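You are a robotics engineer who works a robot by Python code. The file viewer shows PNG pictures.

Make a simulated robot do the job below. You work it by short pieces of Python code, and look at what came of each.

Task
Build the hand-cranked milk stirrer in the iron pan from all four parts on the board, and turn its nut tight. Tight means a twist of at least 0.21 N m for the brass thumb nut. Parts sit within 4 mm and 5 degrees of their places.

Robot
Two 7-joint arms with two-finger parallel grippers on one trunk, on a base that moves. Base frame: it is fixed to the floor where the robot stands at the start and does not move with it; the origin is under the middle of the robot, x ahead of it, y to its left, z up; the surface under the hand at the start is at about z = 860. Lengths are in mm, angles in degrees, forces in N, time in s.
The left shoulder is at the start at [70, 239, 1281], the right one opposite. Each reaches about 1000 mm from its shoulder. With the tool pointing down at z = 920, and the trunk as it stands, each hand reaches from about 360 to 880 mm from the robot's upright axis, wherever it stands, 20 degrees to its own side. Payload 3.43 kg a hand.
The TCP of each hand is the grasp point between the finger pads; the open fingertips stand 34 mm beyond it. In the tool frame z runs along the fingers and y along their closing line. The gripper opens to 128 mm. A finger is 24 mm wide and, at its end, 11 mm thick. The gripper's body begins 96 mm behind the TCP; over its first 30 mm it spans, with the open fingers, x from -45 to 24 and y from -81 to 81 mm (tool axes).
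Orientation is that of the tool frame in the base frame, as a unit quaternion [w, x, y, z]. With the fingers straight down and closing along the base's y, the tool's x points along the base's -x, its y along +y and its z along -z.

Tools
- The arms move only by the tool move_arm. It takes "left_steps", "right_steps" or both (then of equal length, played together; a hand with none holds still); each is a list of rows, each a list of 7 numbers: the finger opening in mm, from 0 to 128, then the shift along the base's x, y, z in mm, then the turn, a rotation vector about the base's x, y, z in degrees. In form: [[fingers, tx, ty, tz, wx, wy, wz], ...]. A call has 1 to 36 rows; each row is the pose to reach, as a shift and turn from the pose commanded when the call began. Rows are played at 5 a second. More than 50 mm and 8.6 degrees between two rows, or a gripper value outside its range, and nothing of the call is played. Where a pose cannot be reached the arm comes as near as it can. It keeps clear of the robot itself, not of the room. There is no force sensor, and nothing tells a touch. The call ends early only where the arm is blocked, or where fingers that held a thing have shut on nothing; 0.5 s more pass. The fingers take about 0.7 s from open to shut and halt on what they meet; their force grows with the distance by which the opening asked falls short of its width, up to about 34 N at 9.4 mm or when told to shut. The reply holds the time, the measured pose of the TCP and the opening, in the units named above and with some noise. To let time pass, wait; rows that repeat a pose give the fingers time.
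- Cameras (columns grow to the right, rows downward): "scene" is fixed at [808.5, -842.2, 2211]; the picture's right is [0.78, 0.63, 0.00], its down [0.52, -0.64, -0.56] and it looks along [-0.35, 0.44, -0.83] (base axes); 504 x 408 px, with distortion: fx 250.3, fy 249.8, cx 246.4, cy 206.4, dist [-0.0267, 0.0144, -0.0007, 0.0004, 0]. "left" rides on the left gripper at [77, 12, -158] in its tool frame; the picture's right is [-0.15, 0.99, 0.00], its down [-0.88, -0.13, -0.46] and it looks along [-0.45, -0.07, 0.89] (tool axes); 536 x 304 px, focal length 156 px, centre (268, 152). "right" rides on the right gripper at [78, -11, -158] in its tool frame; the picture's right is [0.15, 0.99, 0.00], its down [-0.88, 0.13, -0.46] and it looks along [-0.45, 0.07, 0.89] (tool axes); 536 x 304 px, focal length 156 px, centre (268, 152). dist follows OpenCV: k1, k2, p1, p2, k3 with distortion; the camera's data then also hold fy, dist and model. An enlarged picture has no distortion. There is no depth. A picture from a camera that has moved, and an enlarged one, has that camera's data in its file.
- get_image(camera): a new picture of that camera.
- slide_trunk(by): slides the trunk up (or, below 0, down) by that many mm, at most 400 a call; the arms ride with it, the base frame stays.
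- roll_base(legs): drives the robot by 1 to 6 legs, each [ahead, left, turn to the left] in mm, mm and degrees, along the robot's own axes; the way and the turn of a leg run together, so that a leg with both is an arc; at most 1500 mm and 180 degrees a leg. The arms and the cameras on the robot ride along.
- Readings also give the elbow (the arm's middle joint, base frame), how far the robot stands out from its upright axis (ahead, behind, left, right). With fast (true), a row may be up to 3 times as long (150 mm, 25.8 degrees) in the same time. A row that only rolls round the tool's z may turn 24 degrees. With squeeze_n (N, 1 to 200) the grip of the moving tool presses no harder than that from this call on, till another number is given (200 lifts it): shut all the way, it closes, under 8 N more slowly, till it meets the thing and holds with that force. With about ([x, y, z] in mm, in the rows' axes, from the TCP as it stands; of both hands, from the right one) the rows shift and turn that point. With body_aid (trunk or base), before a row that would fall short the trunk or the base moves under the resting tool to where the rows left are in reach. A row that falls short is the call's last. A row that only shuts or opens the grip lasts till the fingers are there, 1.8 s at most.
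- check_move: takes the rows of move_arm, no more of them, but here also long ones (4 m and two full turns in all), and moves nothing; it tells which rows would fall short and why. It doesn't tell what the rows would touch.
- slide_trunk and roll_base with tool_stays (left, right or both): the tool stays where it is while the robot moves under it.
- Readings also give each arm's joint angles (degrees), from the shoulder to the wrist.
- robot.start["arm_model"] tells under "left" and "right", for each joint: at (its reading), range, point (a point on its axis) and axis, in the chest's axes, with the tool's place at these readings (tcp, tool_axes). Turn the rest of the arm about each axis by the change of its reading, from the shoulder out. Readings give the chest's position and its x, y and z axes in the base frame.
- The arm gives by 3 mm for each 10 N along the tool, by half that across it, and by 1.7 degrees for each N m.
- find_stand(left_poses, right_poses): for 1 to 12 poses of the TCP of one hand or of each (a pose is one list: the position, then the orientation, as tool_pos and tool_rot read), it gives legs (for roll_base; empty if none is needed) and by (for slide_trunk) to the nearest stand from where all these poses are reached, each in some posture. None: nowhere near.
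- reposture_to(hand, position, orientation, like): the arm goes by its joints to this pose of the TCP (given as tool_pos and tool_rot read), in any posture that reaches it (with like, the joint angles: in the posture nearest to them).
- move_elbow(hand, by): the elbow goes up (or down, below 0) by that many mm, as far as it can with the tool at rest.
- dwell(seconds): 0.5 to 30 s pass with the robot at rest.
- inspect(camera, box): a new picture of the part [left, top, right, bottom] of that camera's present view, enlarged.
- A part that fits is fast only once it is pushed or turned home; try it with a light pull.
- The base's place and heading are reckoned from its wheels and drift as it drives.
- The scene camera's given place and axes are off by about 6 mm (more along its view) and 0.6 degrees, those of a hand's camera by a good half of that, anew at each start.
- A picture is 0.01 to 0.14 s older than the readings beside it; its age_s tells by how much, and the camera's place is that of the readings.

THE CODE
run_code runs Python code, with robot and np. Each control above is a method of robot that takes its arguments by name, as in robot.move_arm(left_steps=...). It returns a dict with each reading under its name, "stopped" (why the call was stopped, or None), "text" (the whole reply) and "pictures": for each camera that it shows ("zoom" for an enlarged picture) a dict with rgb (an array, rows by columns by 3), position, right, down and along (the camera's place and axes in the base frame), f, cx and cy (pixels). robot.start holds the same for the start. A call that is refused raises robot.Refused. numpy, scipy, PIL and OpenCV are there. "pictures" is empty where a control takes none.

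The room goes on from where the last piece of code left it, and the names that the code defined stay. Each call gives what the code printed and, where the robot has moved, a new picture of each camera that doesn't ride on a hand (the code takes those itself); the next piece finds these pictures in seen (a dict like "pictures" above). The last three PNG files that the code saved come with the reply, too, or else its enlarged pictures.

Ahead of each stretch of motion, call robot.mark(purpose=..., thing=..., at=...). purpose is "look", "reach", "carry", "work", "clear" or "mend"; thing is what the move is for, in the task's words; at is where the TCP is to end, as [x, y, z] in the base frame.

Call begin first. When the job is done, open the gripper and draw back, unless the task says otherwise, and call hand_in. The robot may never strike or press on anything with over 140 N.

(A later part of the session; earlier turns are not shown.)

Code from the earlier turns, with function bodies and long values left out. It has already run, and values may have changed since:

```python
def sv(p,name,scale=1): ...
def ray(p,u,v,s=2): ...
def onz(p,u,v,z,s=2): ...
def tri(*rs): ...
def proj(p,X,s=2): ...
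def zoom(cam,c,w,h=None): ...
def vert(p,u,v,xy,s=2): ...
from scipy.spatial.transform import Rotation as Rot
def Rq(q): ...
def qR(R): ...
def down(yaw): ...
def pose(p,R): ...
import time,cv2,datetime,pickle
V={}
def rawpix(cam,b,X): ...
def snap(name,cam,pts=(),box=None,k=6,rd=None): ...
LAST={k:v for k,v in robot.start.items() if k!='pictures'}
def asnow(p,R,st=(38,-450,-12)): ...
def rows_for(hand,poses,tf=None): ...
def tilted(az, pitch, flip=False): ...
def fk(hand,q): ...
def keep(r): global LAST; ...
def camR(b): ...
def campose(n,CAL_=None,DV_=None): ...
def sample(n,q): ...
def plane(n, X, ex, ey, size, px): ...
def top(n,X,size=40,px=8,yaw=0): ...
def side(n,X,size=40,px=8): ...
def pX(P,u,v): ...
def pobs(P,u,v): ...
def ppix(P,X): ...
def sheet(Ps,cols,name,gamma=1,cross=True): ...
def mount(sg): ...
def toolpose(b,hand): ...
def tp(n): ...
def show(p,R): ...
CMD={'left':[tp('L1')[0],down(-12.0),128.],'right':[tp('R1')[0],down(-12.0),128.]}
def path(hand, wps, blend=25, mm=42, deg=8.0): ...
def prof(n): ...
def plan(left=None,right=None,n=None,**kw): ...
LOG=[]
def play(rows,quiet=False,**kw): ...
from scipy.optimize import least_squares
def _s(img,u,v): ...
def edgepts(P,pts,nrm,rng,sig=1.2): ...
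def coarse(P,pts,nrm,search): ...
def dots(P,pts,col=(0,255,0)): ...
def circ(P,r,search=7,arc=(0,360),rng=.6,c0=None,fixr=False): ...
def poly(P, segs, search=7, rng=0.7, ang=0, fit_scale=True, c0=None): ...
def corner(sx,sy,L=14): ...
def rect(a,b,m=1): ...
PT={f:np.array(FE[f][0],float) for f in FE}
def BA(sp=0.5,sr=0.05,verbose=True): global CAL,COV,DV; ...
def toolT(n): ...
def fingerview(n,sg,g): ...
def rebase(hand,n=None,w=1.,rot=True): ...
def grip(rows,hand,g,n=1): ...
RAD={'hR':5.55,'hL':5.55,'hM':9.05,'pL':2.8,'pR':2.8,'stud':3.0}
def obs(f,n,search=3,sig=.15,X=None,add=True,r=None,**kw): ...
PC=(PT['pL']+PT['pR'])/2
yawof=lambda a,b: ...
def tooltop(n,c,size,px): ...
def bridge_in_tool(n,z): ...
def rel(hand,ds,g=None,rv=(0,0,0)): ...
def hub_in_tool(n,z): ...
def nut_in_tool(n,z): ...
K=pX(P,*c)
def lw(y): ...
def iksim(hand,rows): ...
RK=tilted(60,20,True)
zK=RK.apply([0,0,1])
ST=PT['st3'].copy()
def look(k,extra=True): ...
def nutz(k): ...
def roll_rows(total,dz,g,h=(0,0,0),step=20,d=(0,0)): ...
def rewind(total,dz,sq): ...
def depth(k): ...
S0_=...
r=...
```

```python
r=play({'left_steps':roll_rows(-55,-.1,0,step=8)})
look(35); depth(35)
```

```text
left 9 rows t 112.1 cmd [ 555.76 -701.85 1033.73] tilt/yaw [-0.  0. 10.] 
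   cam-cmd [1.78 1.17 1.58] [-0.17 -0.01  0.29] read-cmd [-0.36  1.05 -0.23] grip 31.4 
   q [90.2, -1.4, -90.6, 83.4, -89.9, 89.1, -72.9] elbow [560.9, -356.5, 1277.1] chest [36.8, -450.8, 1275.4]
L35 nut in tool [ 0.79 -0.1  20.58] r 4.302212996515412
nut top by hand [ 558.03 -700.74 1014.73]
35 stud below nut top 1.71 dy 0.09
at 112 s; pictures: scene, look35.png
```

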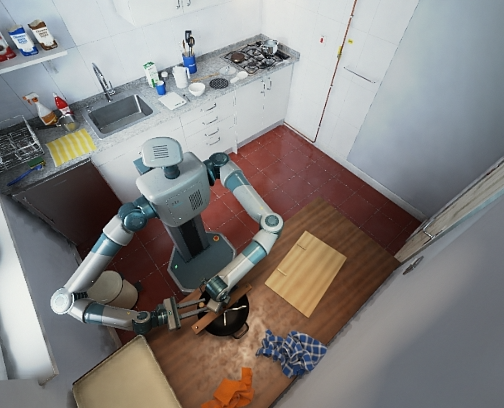

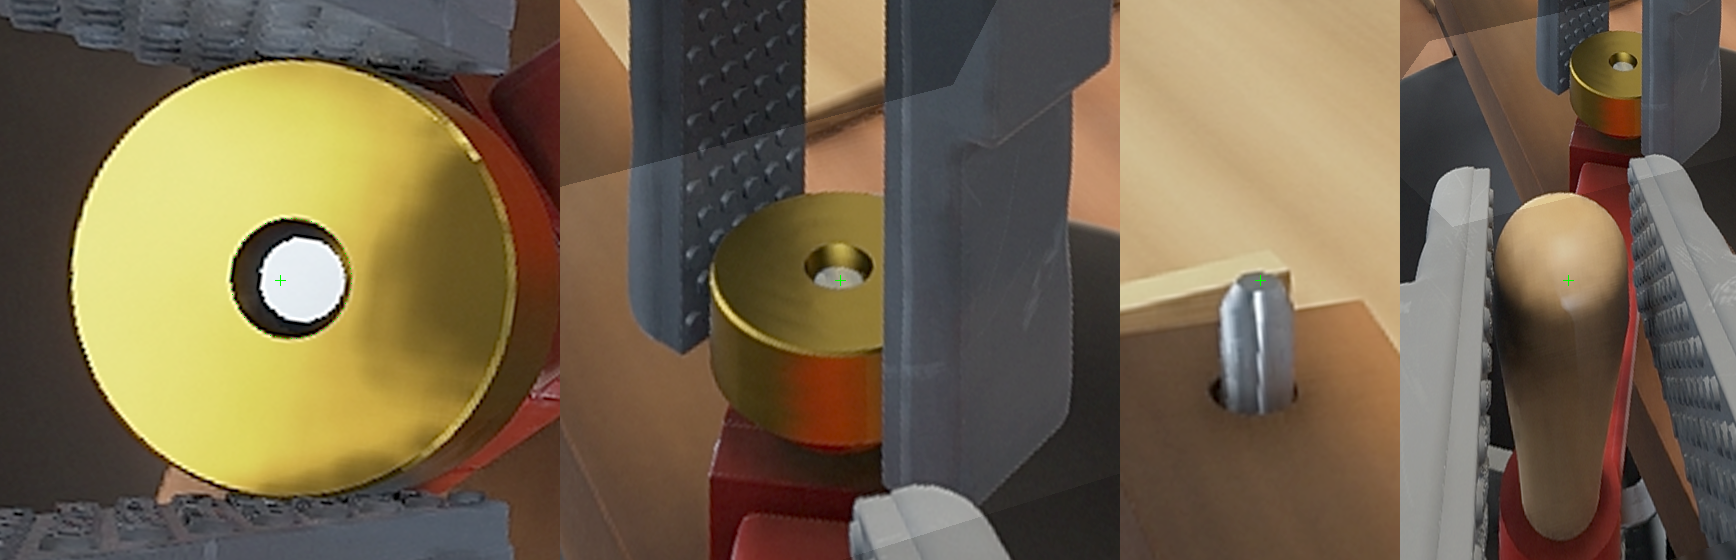

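```python
r=play({'left_steps':roll_rows(-45,-.15,0,step=8)})
look(36); depth(36)
```

```text
left 8 rows t 114.0 cmd [ 555.76 -701.85 1033.58] tilt/yaw [ -0.   0. -35.] 
   cam-cmd [0.67 0.37 0.25] [0.03 0.14 0.32] read-cmd [-0.46  0.75 -0.28] grip 31.4 
   q [90.2, -1.6, -90.6, 83.2, -89.8, 89.2, -118.0] elbow [560.7, -355.7, 1275.5] chest [36.7, -450.7, 1275.5]
L36 nut in tool [ 0.71 -0.1  20.58] r 4.31775588608331
nut top by hand [ 556.72 -701.8  1013.26]
36 stud below nut top 1.61 dy 0.1
at 114 s; pictures: scene, look36.png
```

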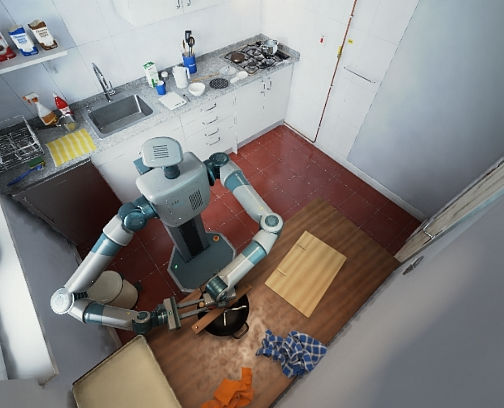

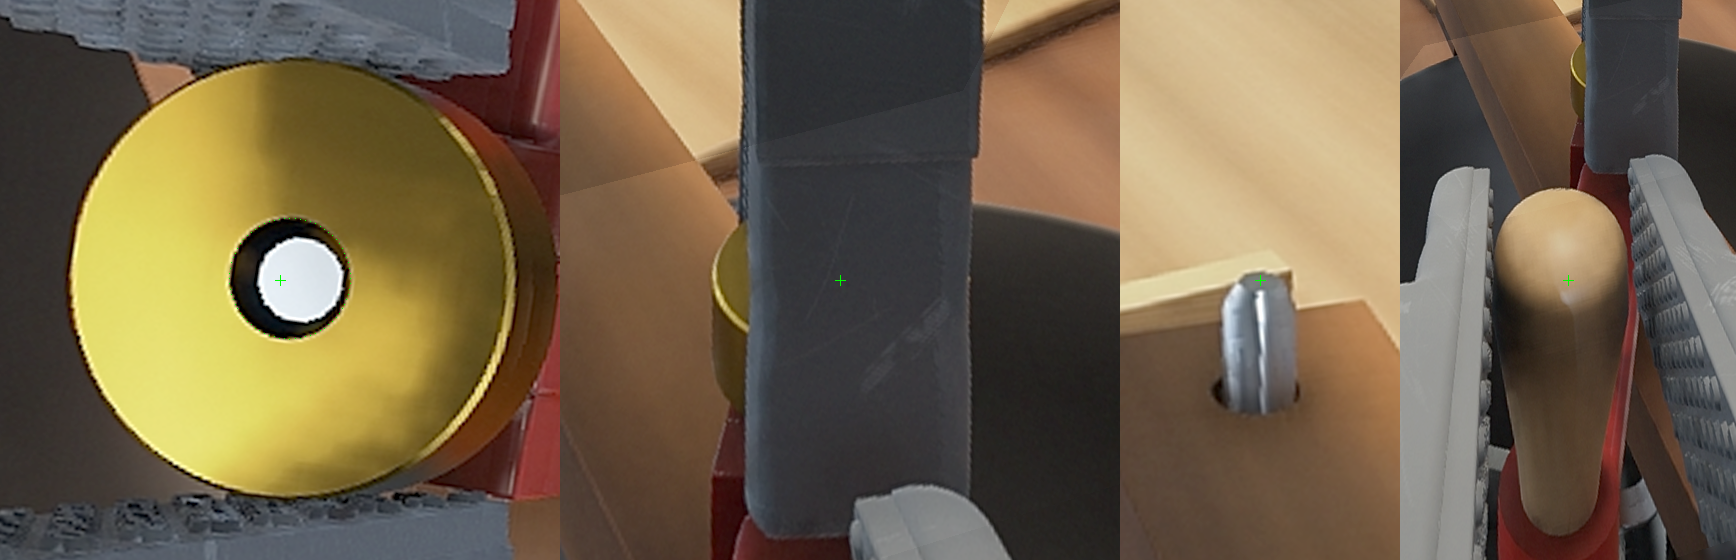

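```python
r=play({'left_steps':roll_rows(-44,-.1,0,step=7)})
look(37); depth(37)
def shift(k,k0=30):
    a=side(f'R{k0}',PT['pL']-[0,0,9],(26,30),10)['rgb'].astype('f4').mean(2); b=side(f'R{k}',PT['pL']-[0,0,9],(26,30),10)['rgb'].astype('f4').mean(2)
    M=np.eye(2,3,dtype='f4'); _,M=cv2.findTransformECC(a,b,M,cv2.MOTION_TRANSLATION,(3,100,1e-5),None,5); return M[:,2]/10
for k in range(25,38):
    rd=V[f'L{k}']['rd']; l=[x for x in LOG if x[0]=='left' and x[1]==rd['time_s']][-1]
    C=Rot.from_matrix(np.array(rd['chest axes']).T); Rf=C*fk('left',rd['left_joint angles'])[1]
    print(k,'pin shift',shift(k),'yaw lag cam %.2f read %.2f fk %.2f'%tuple((x*l[3].inv()).as_rotvec(degrees=True)[2] for x in (l[4][1],Rq(rd['left_tool_rot']),Rf)),rd['right_joint angles'],rd['right_grip_width'])
```

```text
left 9 rows t 116.2 cmd [ 555.76 -701.85 1033.48] tilt/yaw [ -0.   0. -79.] 
   cam-cmd [0.2  0.09 0.88] [0.24 0.16 0.92] read-cmd [-1.36  0.85  0.42] grip 30.8 
   q [90.2, -1.7, -90.6, 83.1, -89.8, 89.5, -161.4] elbow [562.0, -359.7, 1275.2] chest [36.8, -450.6, 1275.4]
L37 nut in tool [ 0.05 -0.1  20.58] r 4.336738335505719
nut top by hand [ 555.92 -702.15 1013.79]
37 stud below nut top 1.62 dy 0.08
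25 pin shift [0.1  0.19] yaw lag cam 0.19 read 0.03 fk 0.19 [23.1, 69.2, -36.7, 119.7, -56.5, 36.2, -62.5] 28.0
26 pin shift [0.05 0.13] yaw lag cam 0.09 read -0.07 fk 0.00 [23.1, 69.2, -36.7, 119.7, -56.5, 36.2, -62.5] 28.0
27 pin shift [0.08 0.17] yaw lag cam -0.11 read -0.04 fk -0.11 [23.1, 69.2, -36.7, 119.7, -56.5, 36.2, -62.5] 28.0
28 pin shift [-0.03 -0.01] yaw lag cam 0.02 read -0.07 fk -0.10 [23.7, 69.6, -36.7, 120.2, -56.5, 36.3, -61.6] 28.0
29 pin shift [-0.07  0.07] yaw lag cam 0.23 read 0.12 fk 0.09 [23.7, 69.6, -36.7, 120.2, -56.6, 36.3, -61.6] 28.0
30 pin shift [0. 0.] yaw lag cam 0.22 read 0.09 fk 0.11 [23.7, 69.6, -36.7, 120.2, -56.5, 36.3, -61.6] 28.0
31 pin shift [0.08 0.03] yaw lag cam 0.02 read -0.16 fk -0.01 [23.8, 69.6, -36.7, 120.2, -56.6, 36.3, -61.5] 28.0
32 pin shift [-0.03 -0.02] yaw lag cam 0.32 read 0.28 fk 0.29 [23.7, 69.6, -36.6, 120.2, -56.5, 36.3, -61.6] 28.0
33 pin shift [ 0.01 -0.07] yaw lag cam 0.36 read 0.33 fk 0.30 [23.7, 69.6, -36.7, 120.2, -56.5, 36.3, -61.6] 28.0
34 pin shift [0.17 0.19] yaw lag cam 0.17 read 0.09 fk 0.20 [23.7, 69.6, -36.6, 120.2, -56.5, 36.3, -61.6] 28.0
35 pin shift [0.04 0.  ] yaw lag cam 0.29 read 0.33 fk 0.29 [23.7, 69.6, -36.7, 120.2, -56.6, 36.3, -61.6] 28.0
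36 pin shift [ 0.3  -0.03] yaw lag cam 0.32 read 0.31 fk 0.19 [23.7, 69.6, -36.7, 120.2, -56.5, 36.3, -61.6] 28.1
37 pin shift [0.58 0.01] yaw lag cam 0.92 read 0.93 fk 0.79 [23.7, 69.6, -36.7, 120.2, -56.5, 36.3, -61.6] 28.2
at 116 s; pictures: scene, look37.png
```

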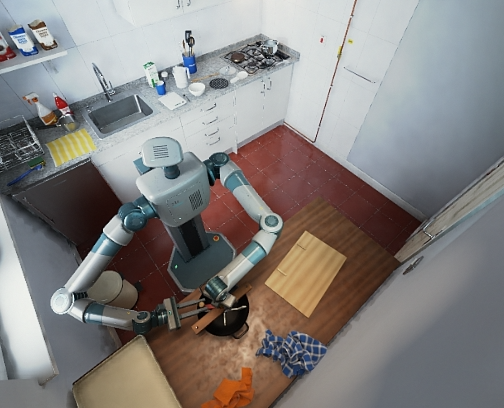

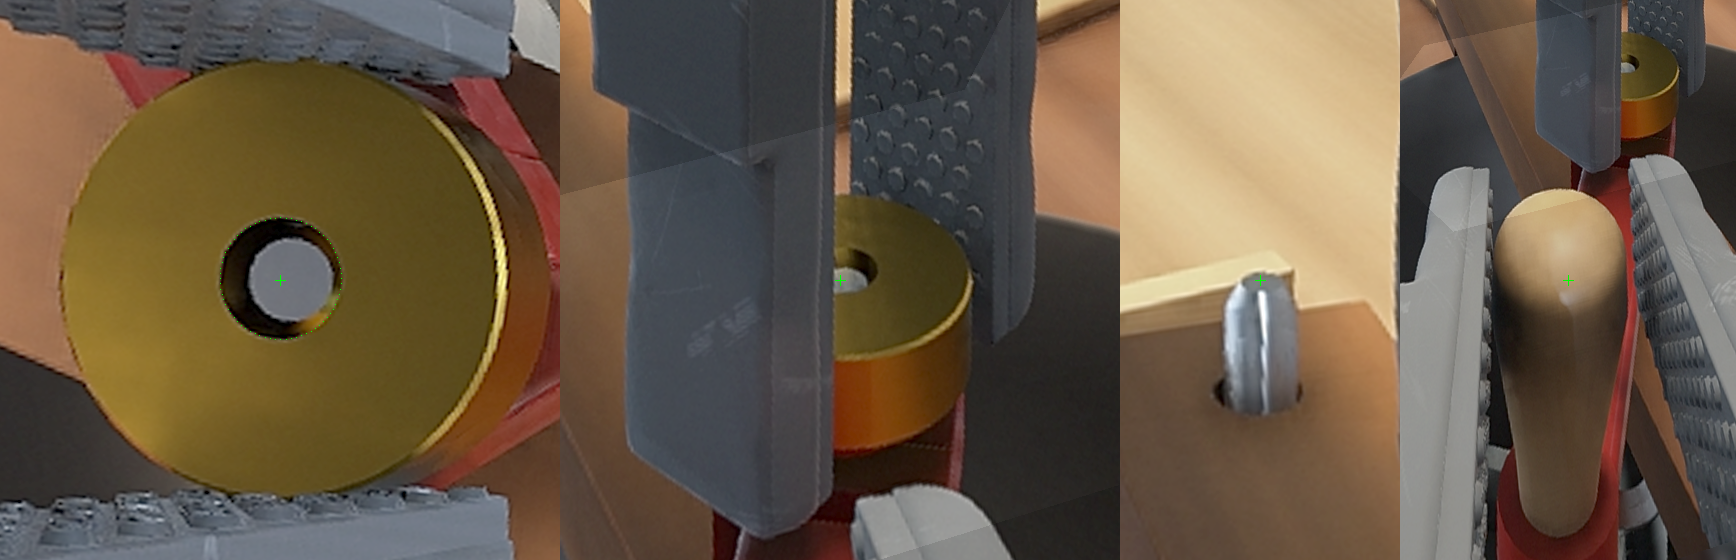

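```python
robot.mark(purpose='clear',thing='brass thumb nut',at=[556,-660,1180])
r=play(rel('left',[(0,0,0)],g=56),squeeze_n=200)
look(38); depth(38); print('pin shift',shift(38), Rq(LAST['left_tool_rot']).__mul__(CMD['left'][1].inv()).as_rotvec(degrees=True))
```

```text
left 1 rows t 116.7 cmd [ 555.76 -701.85 1033.48] tilt/yaw [ -0.   0. -79.] 
   cam-cmd [ 0.86  0.64 -0.65] [0.19 0.13 0.45] read-cmd [-0.66 -0.05  0.12] grip 55.6 
   q [90.2, -1.7, -90.7, 83.1, -89.8, 89.5, -161.8] elbow [562.0, -359.7, 1275.2] chest [36.7, -450.6, 1275.4]
L38 nut in tool [-0.58  0.44 20.58] r 4.342865045853409
nut top by hand [ 556.59 -701.62 1012.25]
38 stud below nut top 1.69 dy 0.08
pin shift [-0.08  0.13] [0.31 0.19 0.28]
at 117 s; pictures: scene, look38.png
```

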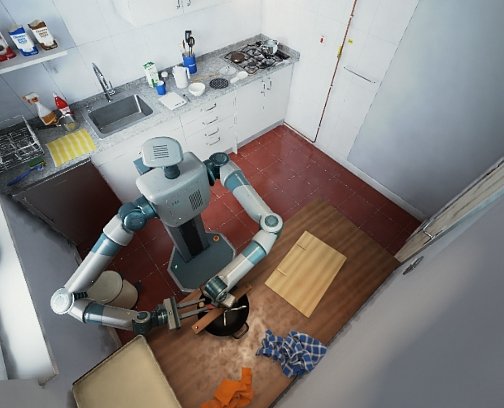

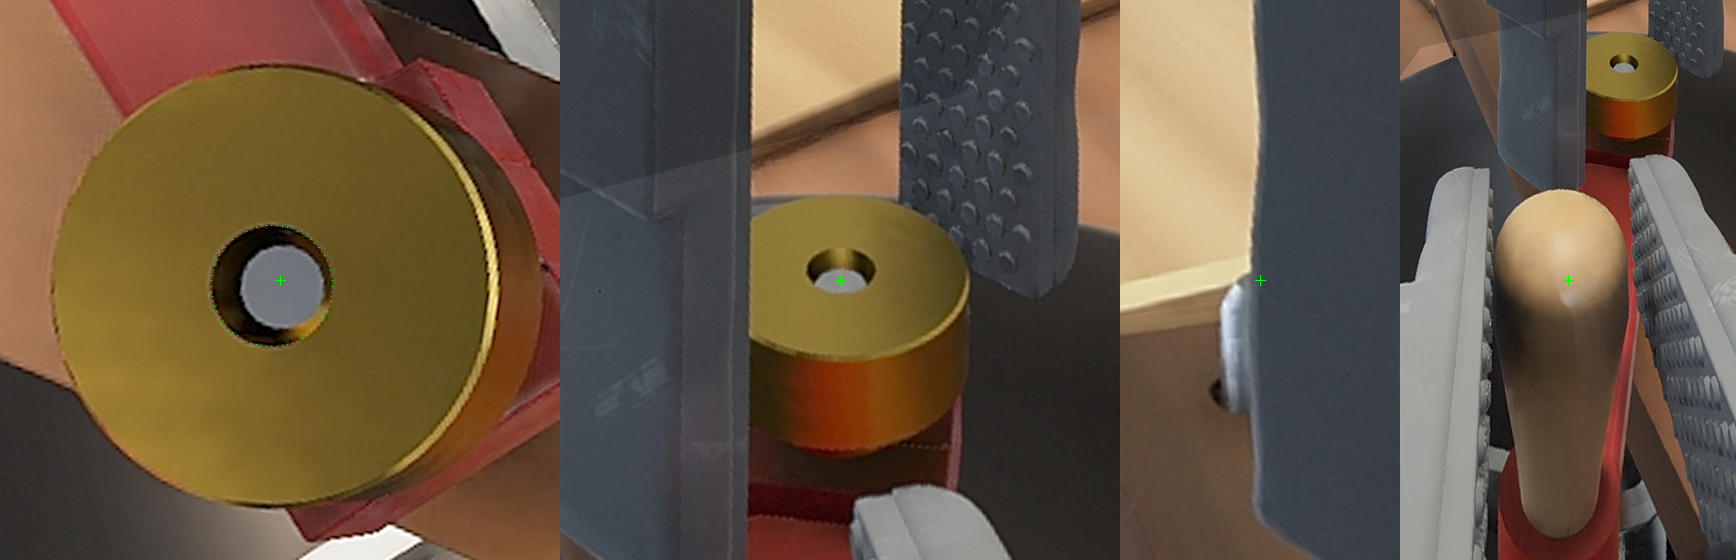

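```python
def relpose(a,b,maskf,zplane=860):
    A=cv2.cvtColor(np.asarray(V[a]['base']['rgb'],'uint8'),cv2.COLOR_RGB2GRAY);B=cv2.cvtColor(np.asarray(V[b]['base']['rgb'],'uint8'),cv2.COLOR_RGB2GRAY)
    B=np.clip(B*(A.mean()/B.mean()),0,255).astype('uint8'); A=cv2.GaussianBlur(A,(0,0),.8);B=cv2.GaussianBlur(B,(0,0),.8)
    f=cv2.goodFeaturesToTrack(A,900,.005,4); g,ok,_=cv2.calcOpticalFlowPyrLK(A,B,f,None,winSize=(13,13),maxLevel=1); f=f[:,0];g=g[:,0]
    p,R=campose(a); d=np.c_[(f+.5-[268,152])/156.1,np.ones(len(f))]@R.T; X=p+d*((zplane-p[2])/d[:,2])[:,None]
    floor=(X[:,0]*.978-X[:,1]*.207)<495; X[floor]=(p+d*((0-p[2])/d[:,2])[:,None])[floor]
    m=maskf(f,X)&(ok[:,0]>0)&(d[:,2]<0); X=X[m];g=g[m]; t=toolT(a)[0]
    def e(x):
        r=Rot.from_rotvec(x[3:],degrees=True); q=(X-(t+r.apply(p-t)+x[:3]))@(r.as_matrix()@R); return np.r_[(q[:,:2]/q[:,2:]*156.1+[268,152]-.5-g).ravel(),x[:3]*.05]
    s=least_squares(e,np.zeros(6),loss='soft_l1',f_scale=.08); print(a,b,m.sum(),'shift',s.x[:3],'turn',s.x[3:],'res',np.median(abs(s.fun)).round(3))
mk=lambda f,X:(f[:,1]<170)&~((f[:,0]>190)&(f[:,0]<360)&(f[:,1]>90))&(np.linalg.norm(X[:,:2]-ST[:2],axis=1)>230)
relpose('L37','L38',mk); relpose('L37','L32',mk); relpose('L37','L29',mk); relpose('L37','L27',mk); relpose('L37','L25',mk)
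def shift2(k,k0=30):
    X=PT['pL']+[-22,8,8]
    a=side(f'R{k0}',X,(34,50),8)['rgb'].astype('f4').mean(2); b=side(f'R{k}',X,(34,50),8)['rgb'].astype('f4').mean(2)
    M=np.eye(2,3,dtype='f4'); _,M=cv2.findTransformECC(a,b,M,cv2.MOTION_TRANSLATION,(3,100,1e-5),None,5); return M[:,2]/8
for k in range(31,39): print(k,shift2(k))
print(LAST['right_grip_width'])
```

```text
L37 L38 302 shift [-0.43  0.04 -0.18] turn [ 0.09  0.05 -0.52] res 0.071
L37 L32 298 shift [ 0.68  0.32 -0.28] turn [-0.03  0.16 -0.53] res 0.08
L37 L29 299 shift [ 0.16 -0.46  1.35] turn [-0.31  0.11 -0.64] res 0.087
L37 L27 300 shift [ 0.22 -0.25  2.62] turn [-0.19  0.12 -0.85] res 0.109
L37 L25 303 shift [-0.67  0.    3.23] turn [-0.03 -0.19 -0.72] res 0.096
31 [0.09 0.05]
32 [-0.   -0.01]
33 [ 0.09 -0.04]
34 [0.23 0.13]
35 [0.12 0.  ]
36 [ 0.36 -0.03]
37 [0.59 0.06]
38 [0.13 0.02]
27.9
at 117 s; pictures: none, as the robot has not moved
```

```python
c0=CMD['left'][0].copy()
robot.mark(purpose='clear',thing='brass thumb nut and crank',at=[float(c0[0]),float(c0[1]+30),1180])
CMD['right'][2]=50
rows=plan(left=[([c0[0],c0[1],1110],CMD['left'][1],75),([c0[0],c0[1]+30,1180],CMD['left'][1],100)],right=[(CMD['right'][0]-120*zK+[0,0,15],RK,100)],blend=12,mm=32)
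rows['left_steps']=[[56.,0,0,4,0,0,0]]+rows['left_steps']; rows['right_steps']=[[46.,0,0,0,0,0,0]]+rows['right_steps']
c=robot.check_move(**rows)['text']; print(c); print(iksim('right',rows['right_steps'])[-1])
if c.startswith('every'):
    r=play(rows)
    NT=ST+[0,0,1.5]
    snap('L39','left',pts=[NT,PT['pL'],PT['pR'],K]+[[PC[0]+a,PC[1]+b,900] for a in(-55,55) for b in (-55,55)]); snap('R39','right',pts=[PT['pL'],PT['pR'],NT,K,ST-[0,0,110]]); snap('S39','scene',pts=[PT['pL'],PT['pR'],NT])
    RAD['nf']=4.36
    Ps=[obs('pL','L39'),obs('pR','L39',add=False),obs('nf','L39',X=NT),obs('nf','R39'),obs('pL','R39',sig=.25),obs('pR','S39',add=False)]
    sheet(Ps,6,'a.png',cross=False)
    sv(zoom('right',rawpix('right',V['R39']['base'],ST-[0,0,50])[0],190),'b.png',2); sv(zoom('scene',(250,290),190),'c.png',2)
```

```text
every row is in reach
[  3.07  90.47 -20.24 116.88 -20.21  41.93 -91.96]
left 8 rows t 119.7 cmd [ 555.76 -671.85 1180.  ] tilt/yaw [ -0.   0. -79.] 
   cam-cmd [-0.9   0.85  0.93] [ 0.13 -0.03  0.46] read-cmd [-2.16  0.95 -1.  ] grip 100.7 
   q [100.9, 1.7, -82.2, 85.1, -79.8, 98.9, -161.8] elbow [555.5, -335.9, 1359.3] chest [36.5, -450.8, 1275.4]
right 8 rows t 119.7 cmd [ 426.03 -877.38 1091.83] tilt/yaw [  67.2   -28.02 -101.17] 
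   cam-cmd [ 2.12  1.33 -0.65] [ 0.07 -0.1   0.05] read-cmd [2.67 2.48 0.27] grip 100.3 
   q [3.7, 89.9, -20.3, 116.8, -21.3, 42.3, -90.5] elbow [-6.8, -1122.2, 1267.5] chest [36.5, -450.8, 1275.4]
pL L39 seen off by [0.21 0.13 0.  ]
pR L39 seen off by [ 0.28 -0.55  0.  ]
nf L39 seen off by [ 0.73 -0.23  0.  ]
nf R39 seen off by [0.65 0.75 0.  ]
pL R39 seen off by [-0.3   0.71  0.  ]
pR S39 seen off by [ 0.09 -0.01  0.  ]
at 120 s; pictures: scene, a.png, b.png, c.png
```

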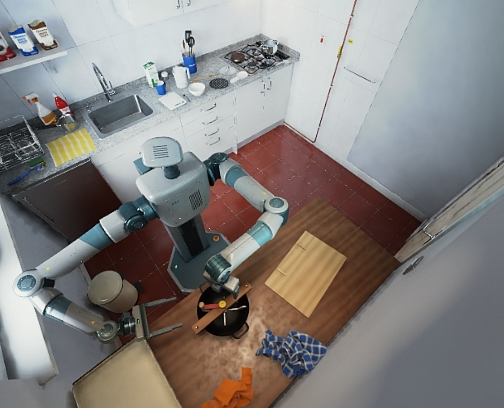

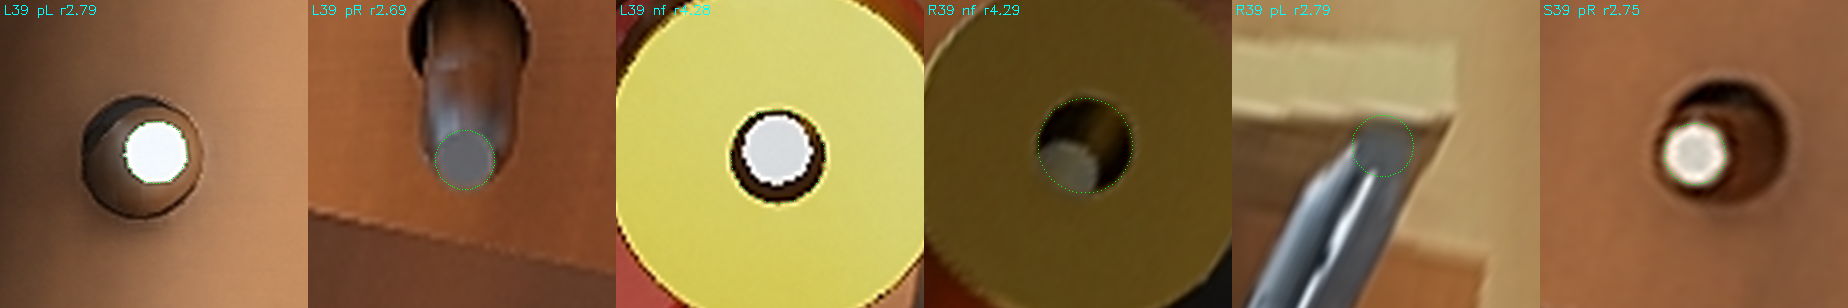

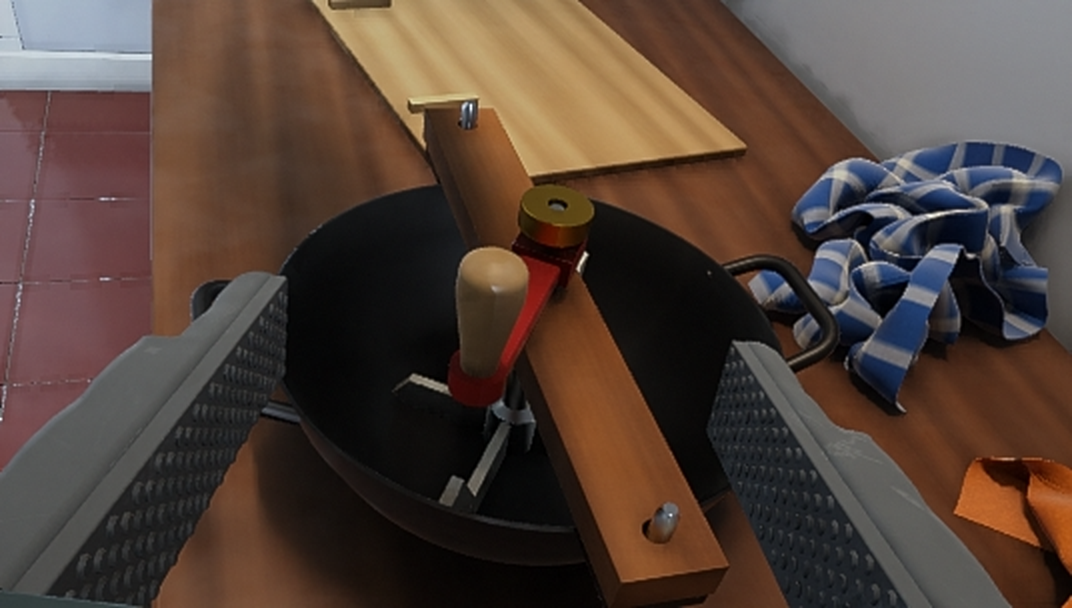

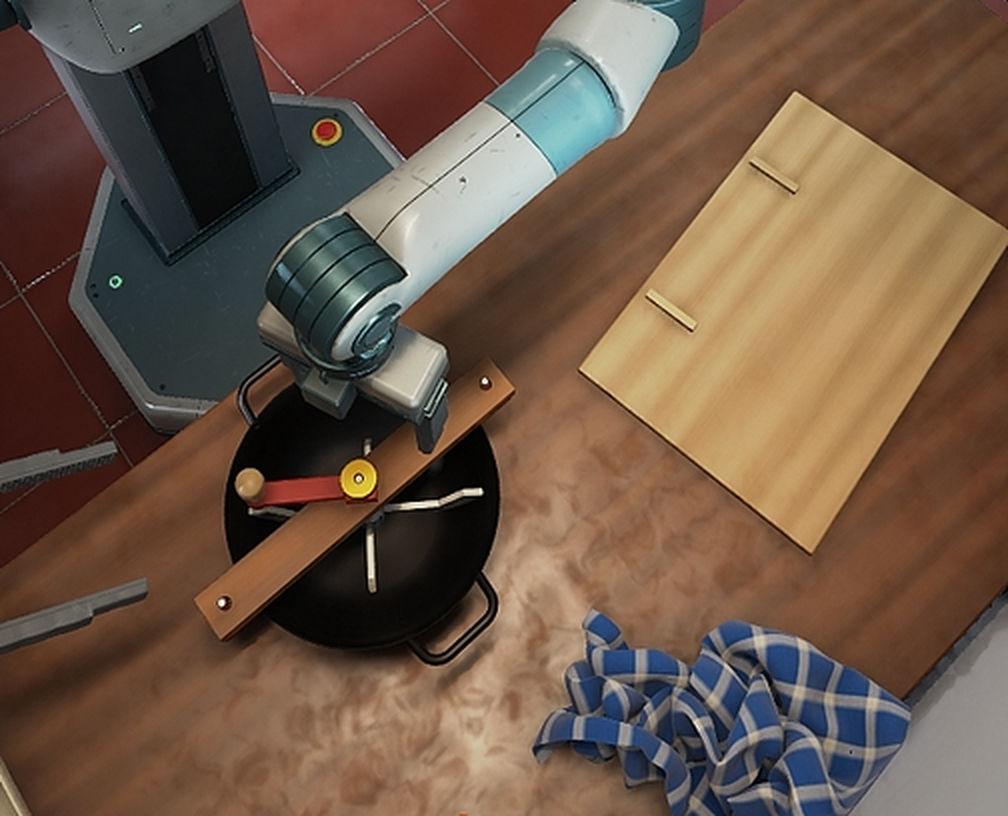

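```python
obs('pR','L39'); Pq=obs('pR','R39'); obs('nf','S39'); BA(.8,.03,False); PC=(PT['pL']+PT['pR'])/2
print('nut top',PT['nf'],'off centre',(PT['nf']-PC)[:2])
sheet([side('R39',PT['pR']-[0,0,22],70,7),side('R39',[PC[0],PC[1],945],(70,175),2.8),top('L39',[PC[0],PC[1],891],245,2)],3,'a.png',gamma=.6)
```

```text
pR L39 seen off by [ 0.28 -0.55  0.  ]
pR R39 seen off by [-0.02  0.26  0.  ]
nf S39 seen off by [0.41 0.16 0.  ]
sp 0.8 sr 0.03 chi2 89.9 dof 158 nll 365.9
nut top [ 556.22 -701.88 1012.68] off centre [0.4  1.61]
at 120 s; pictures: a.png
```

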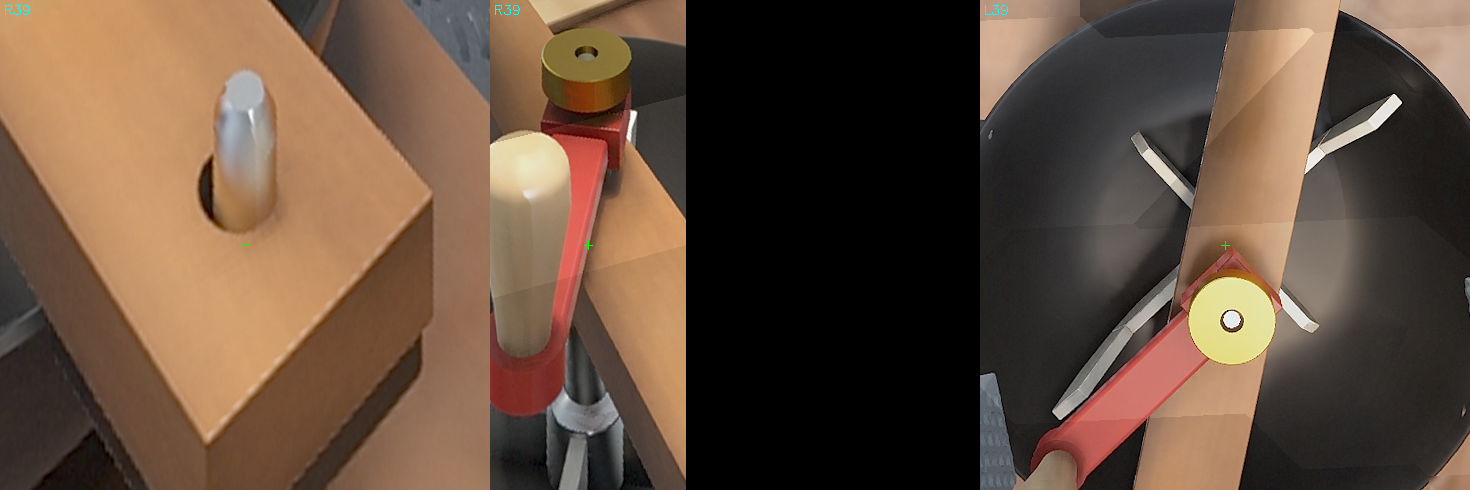

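Request:
hand_in()

```text
Handed in.
```

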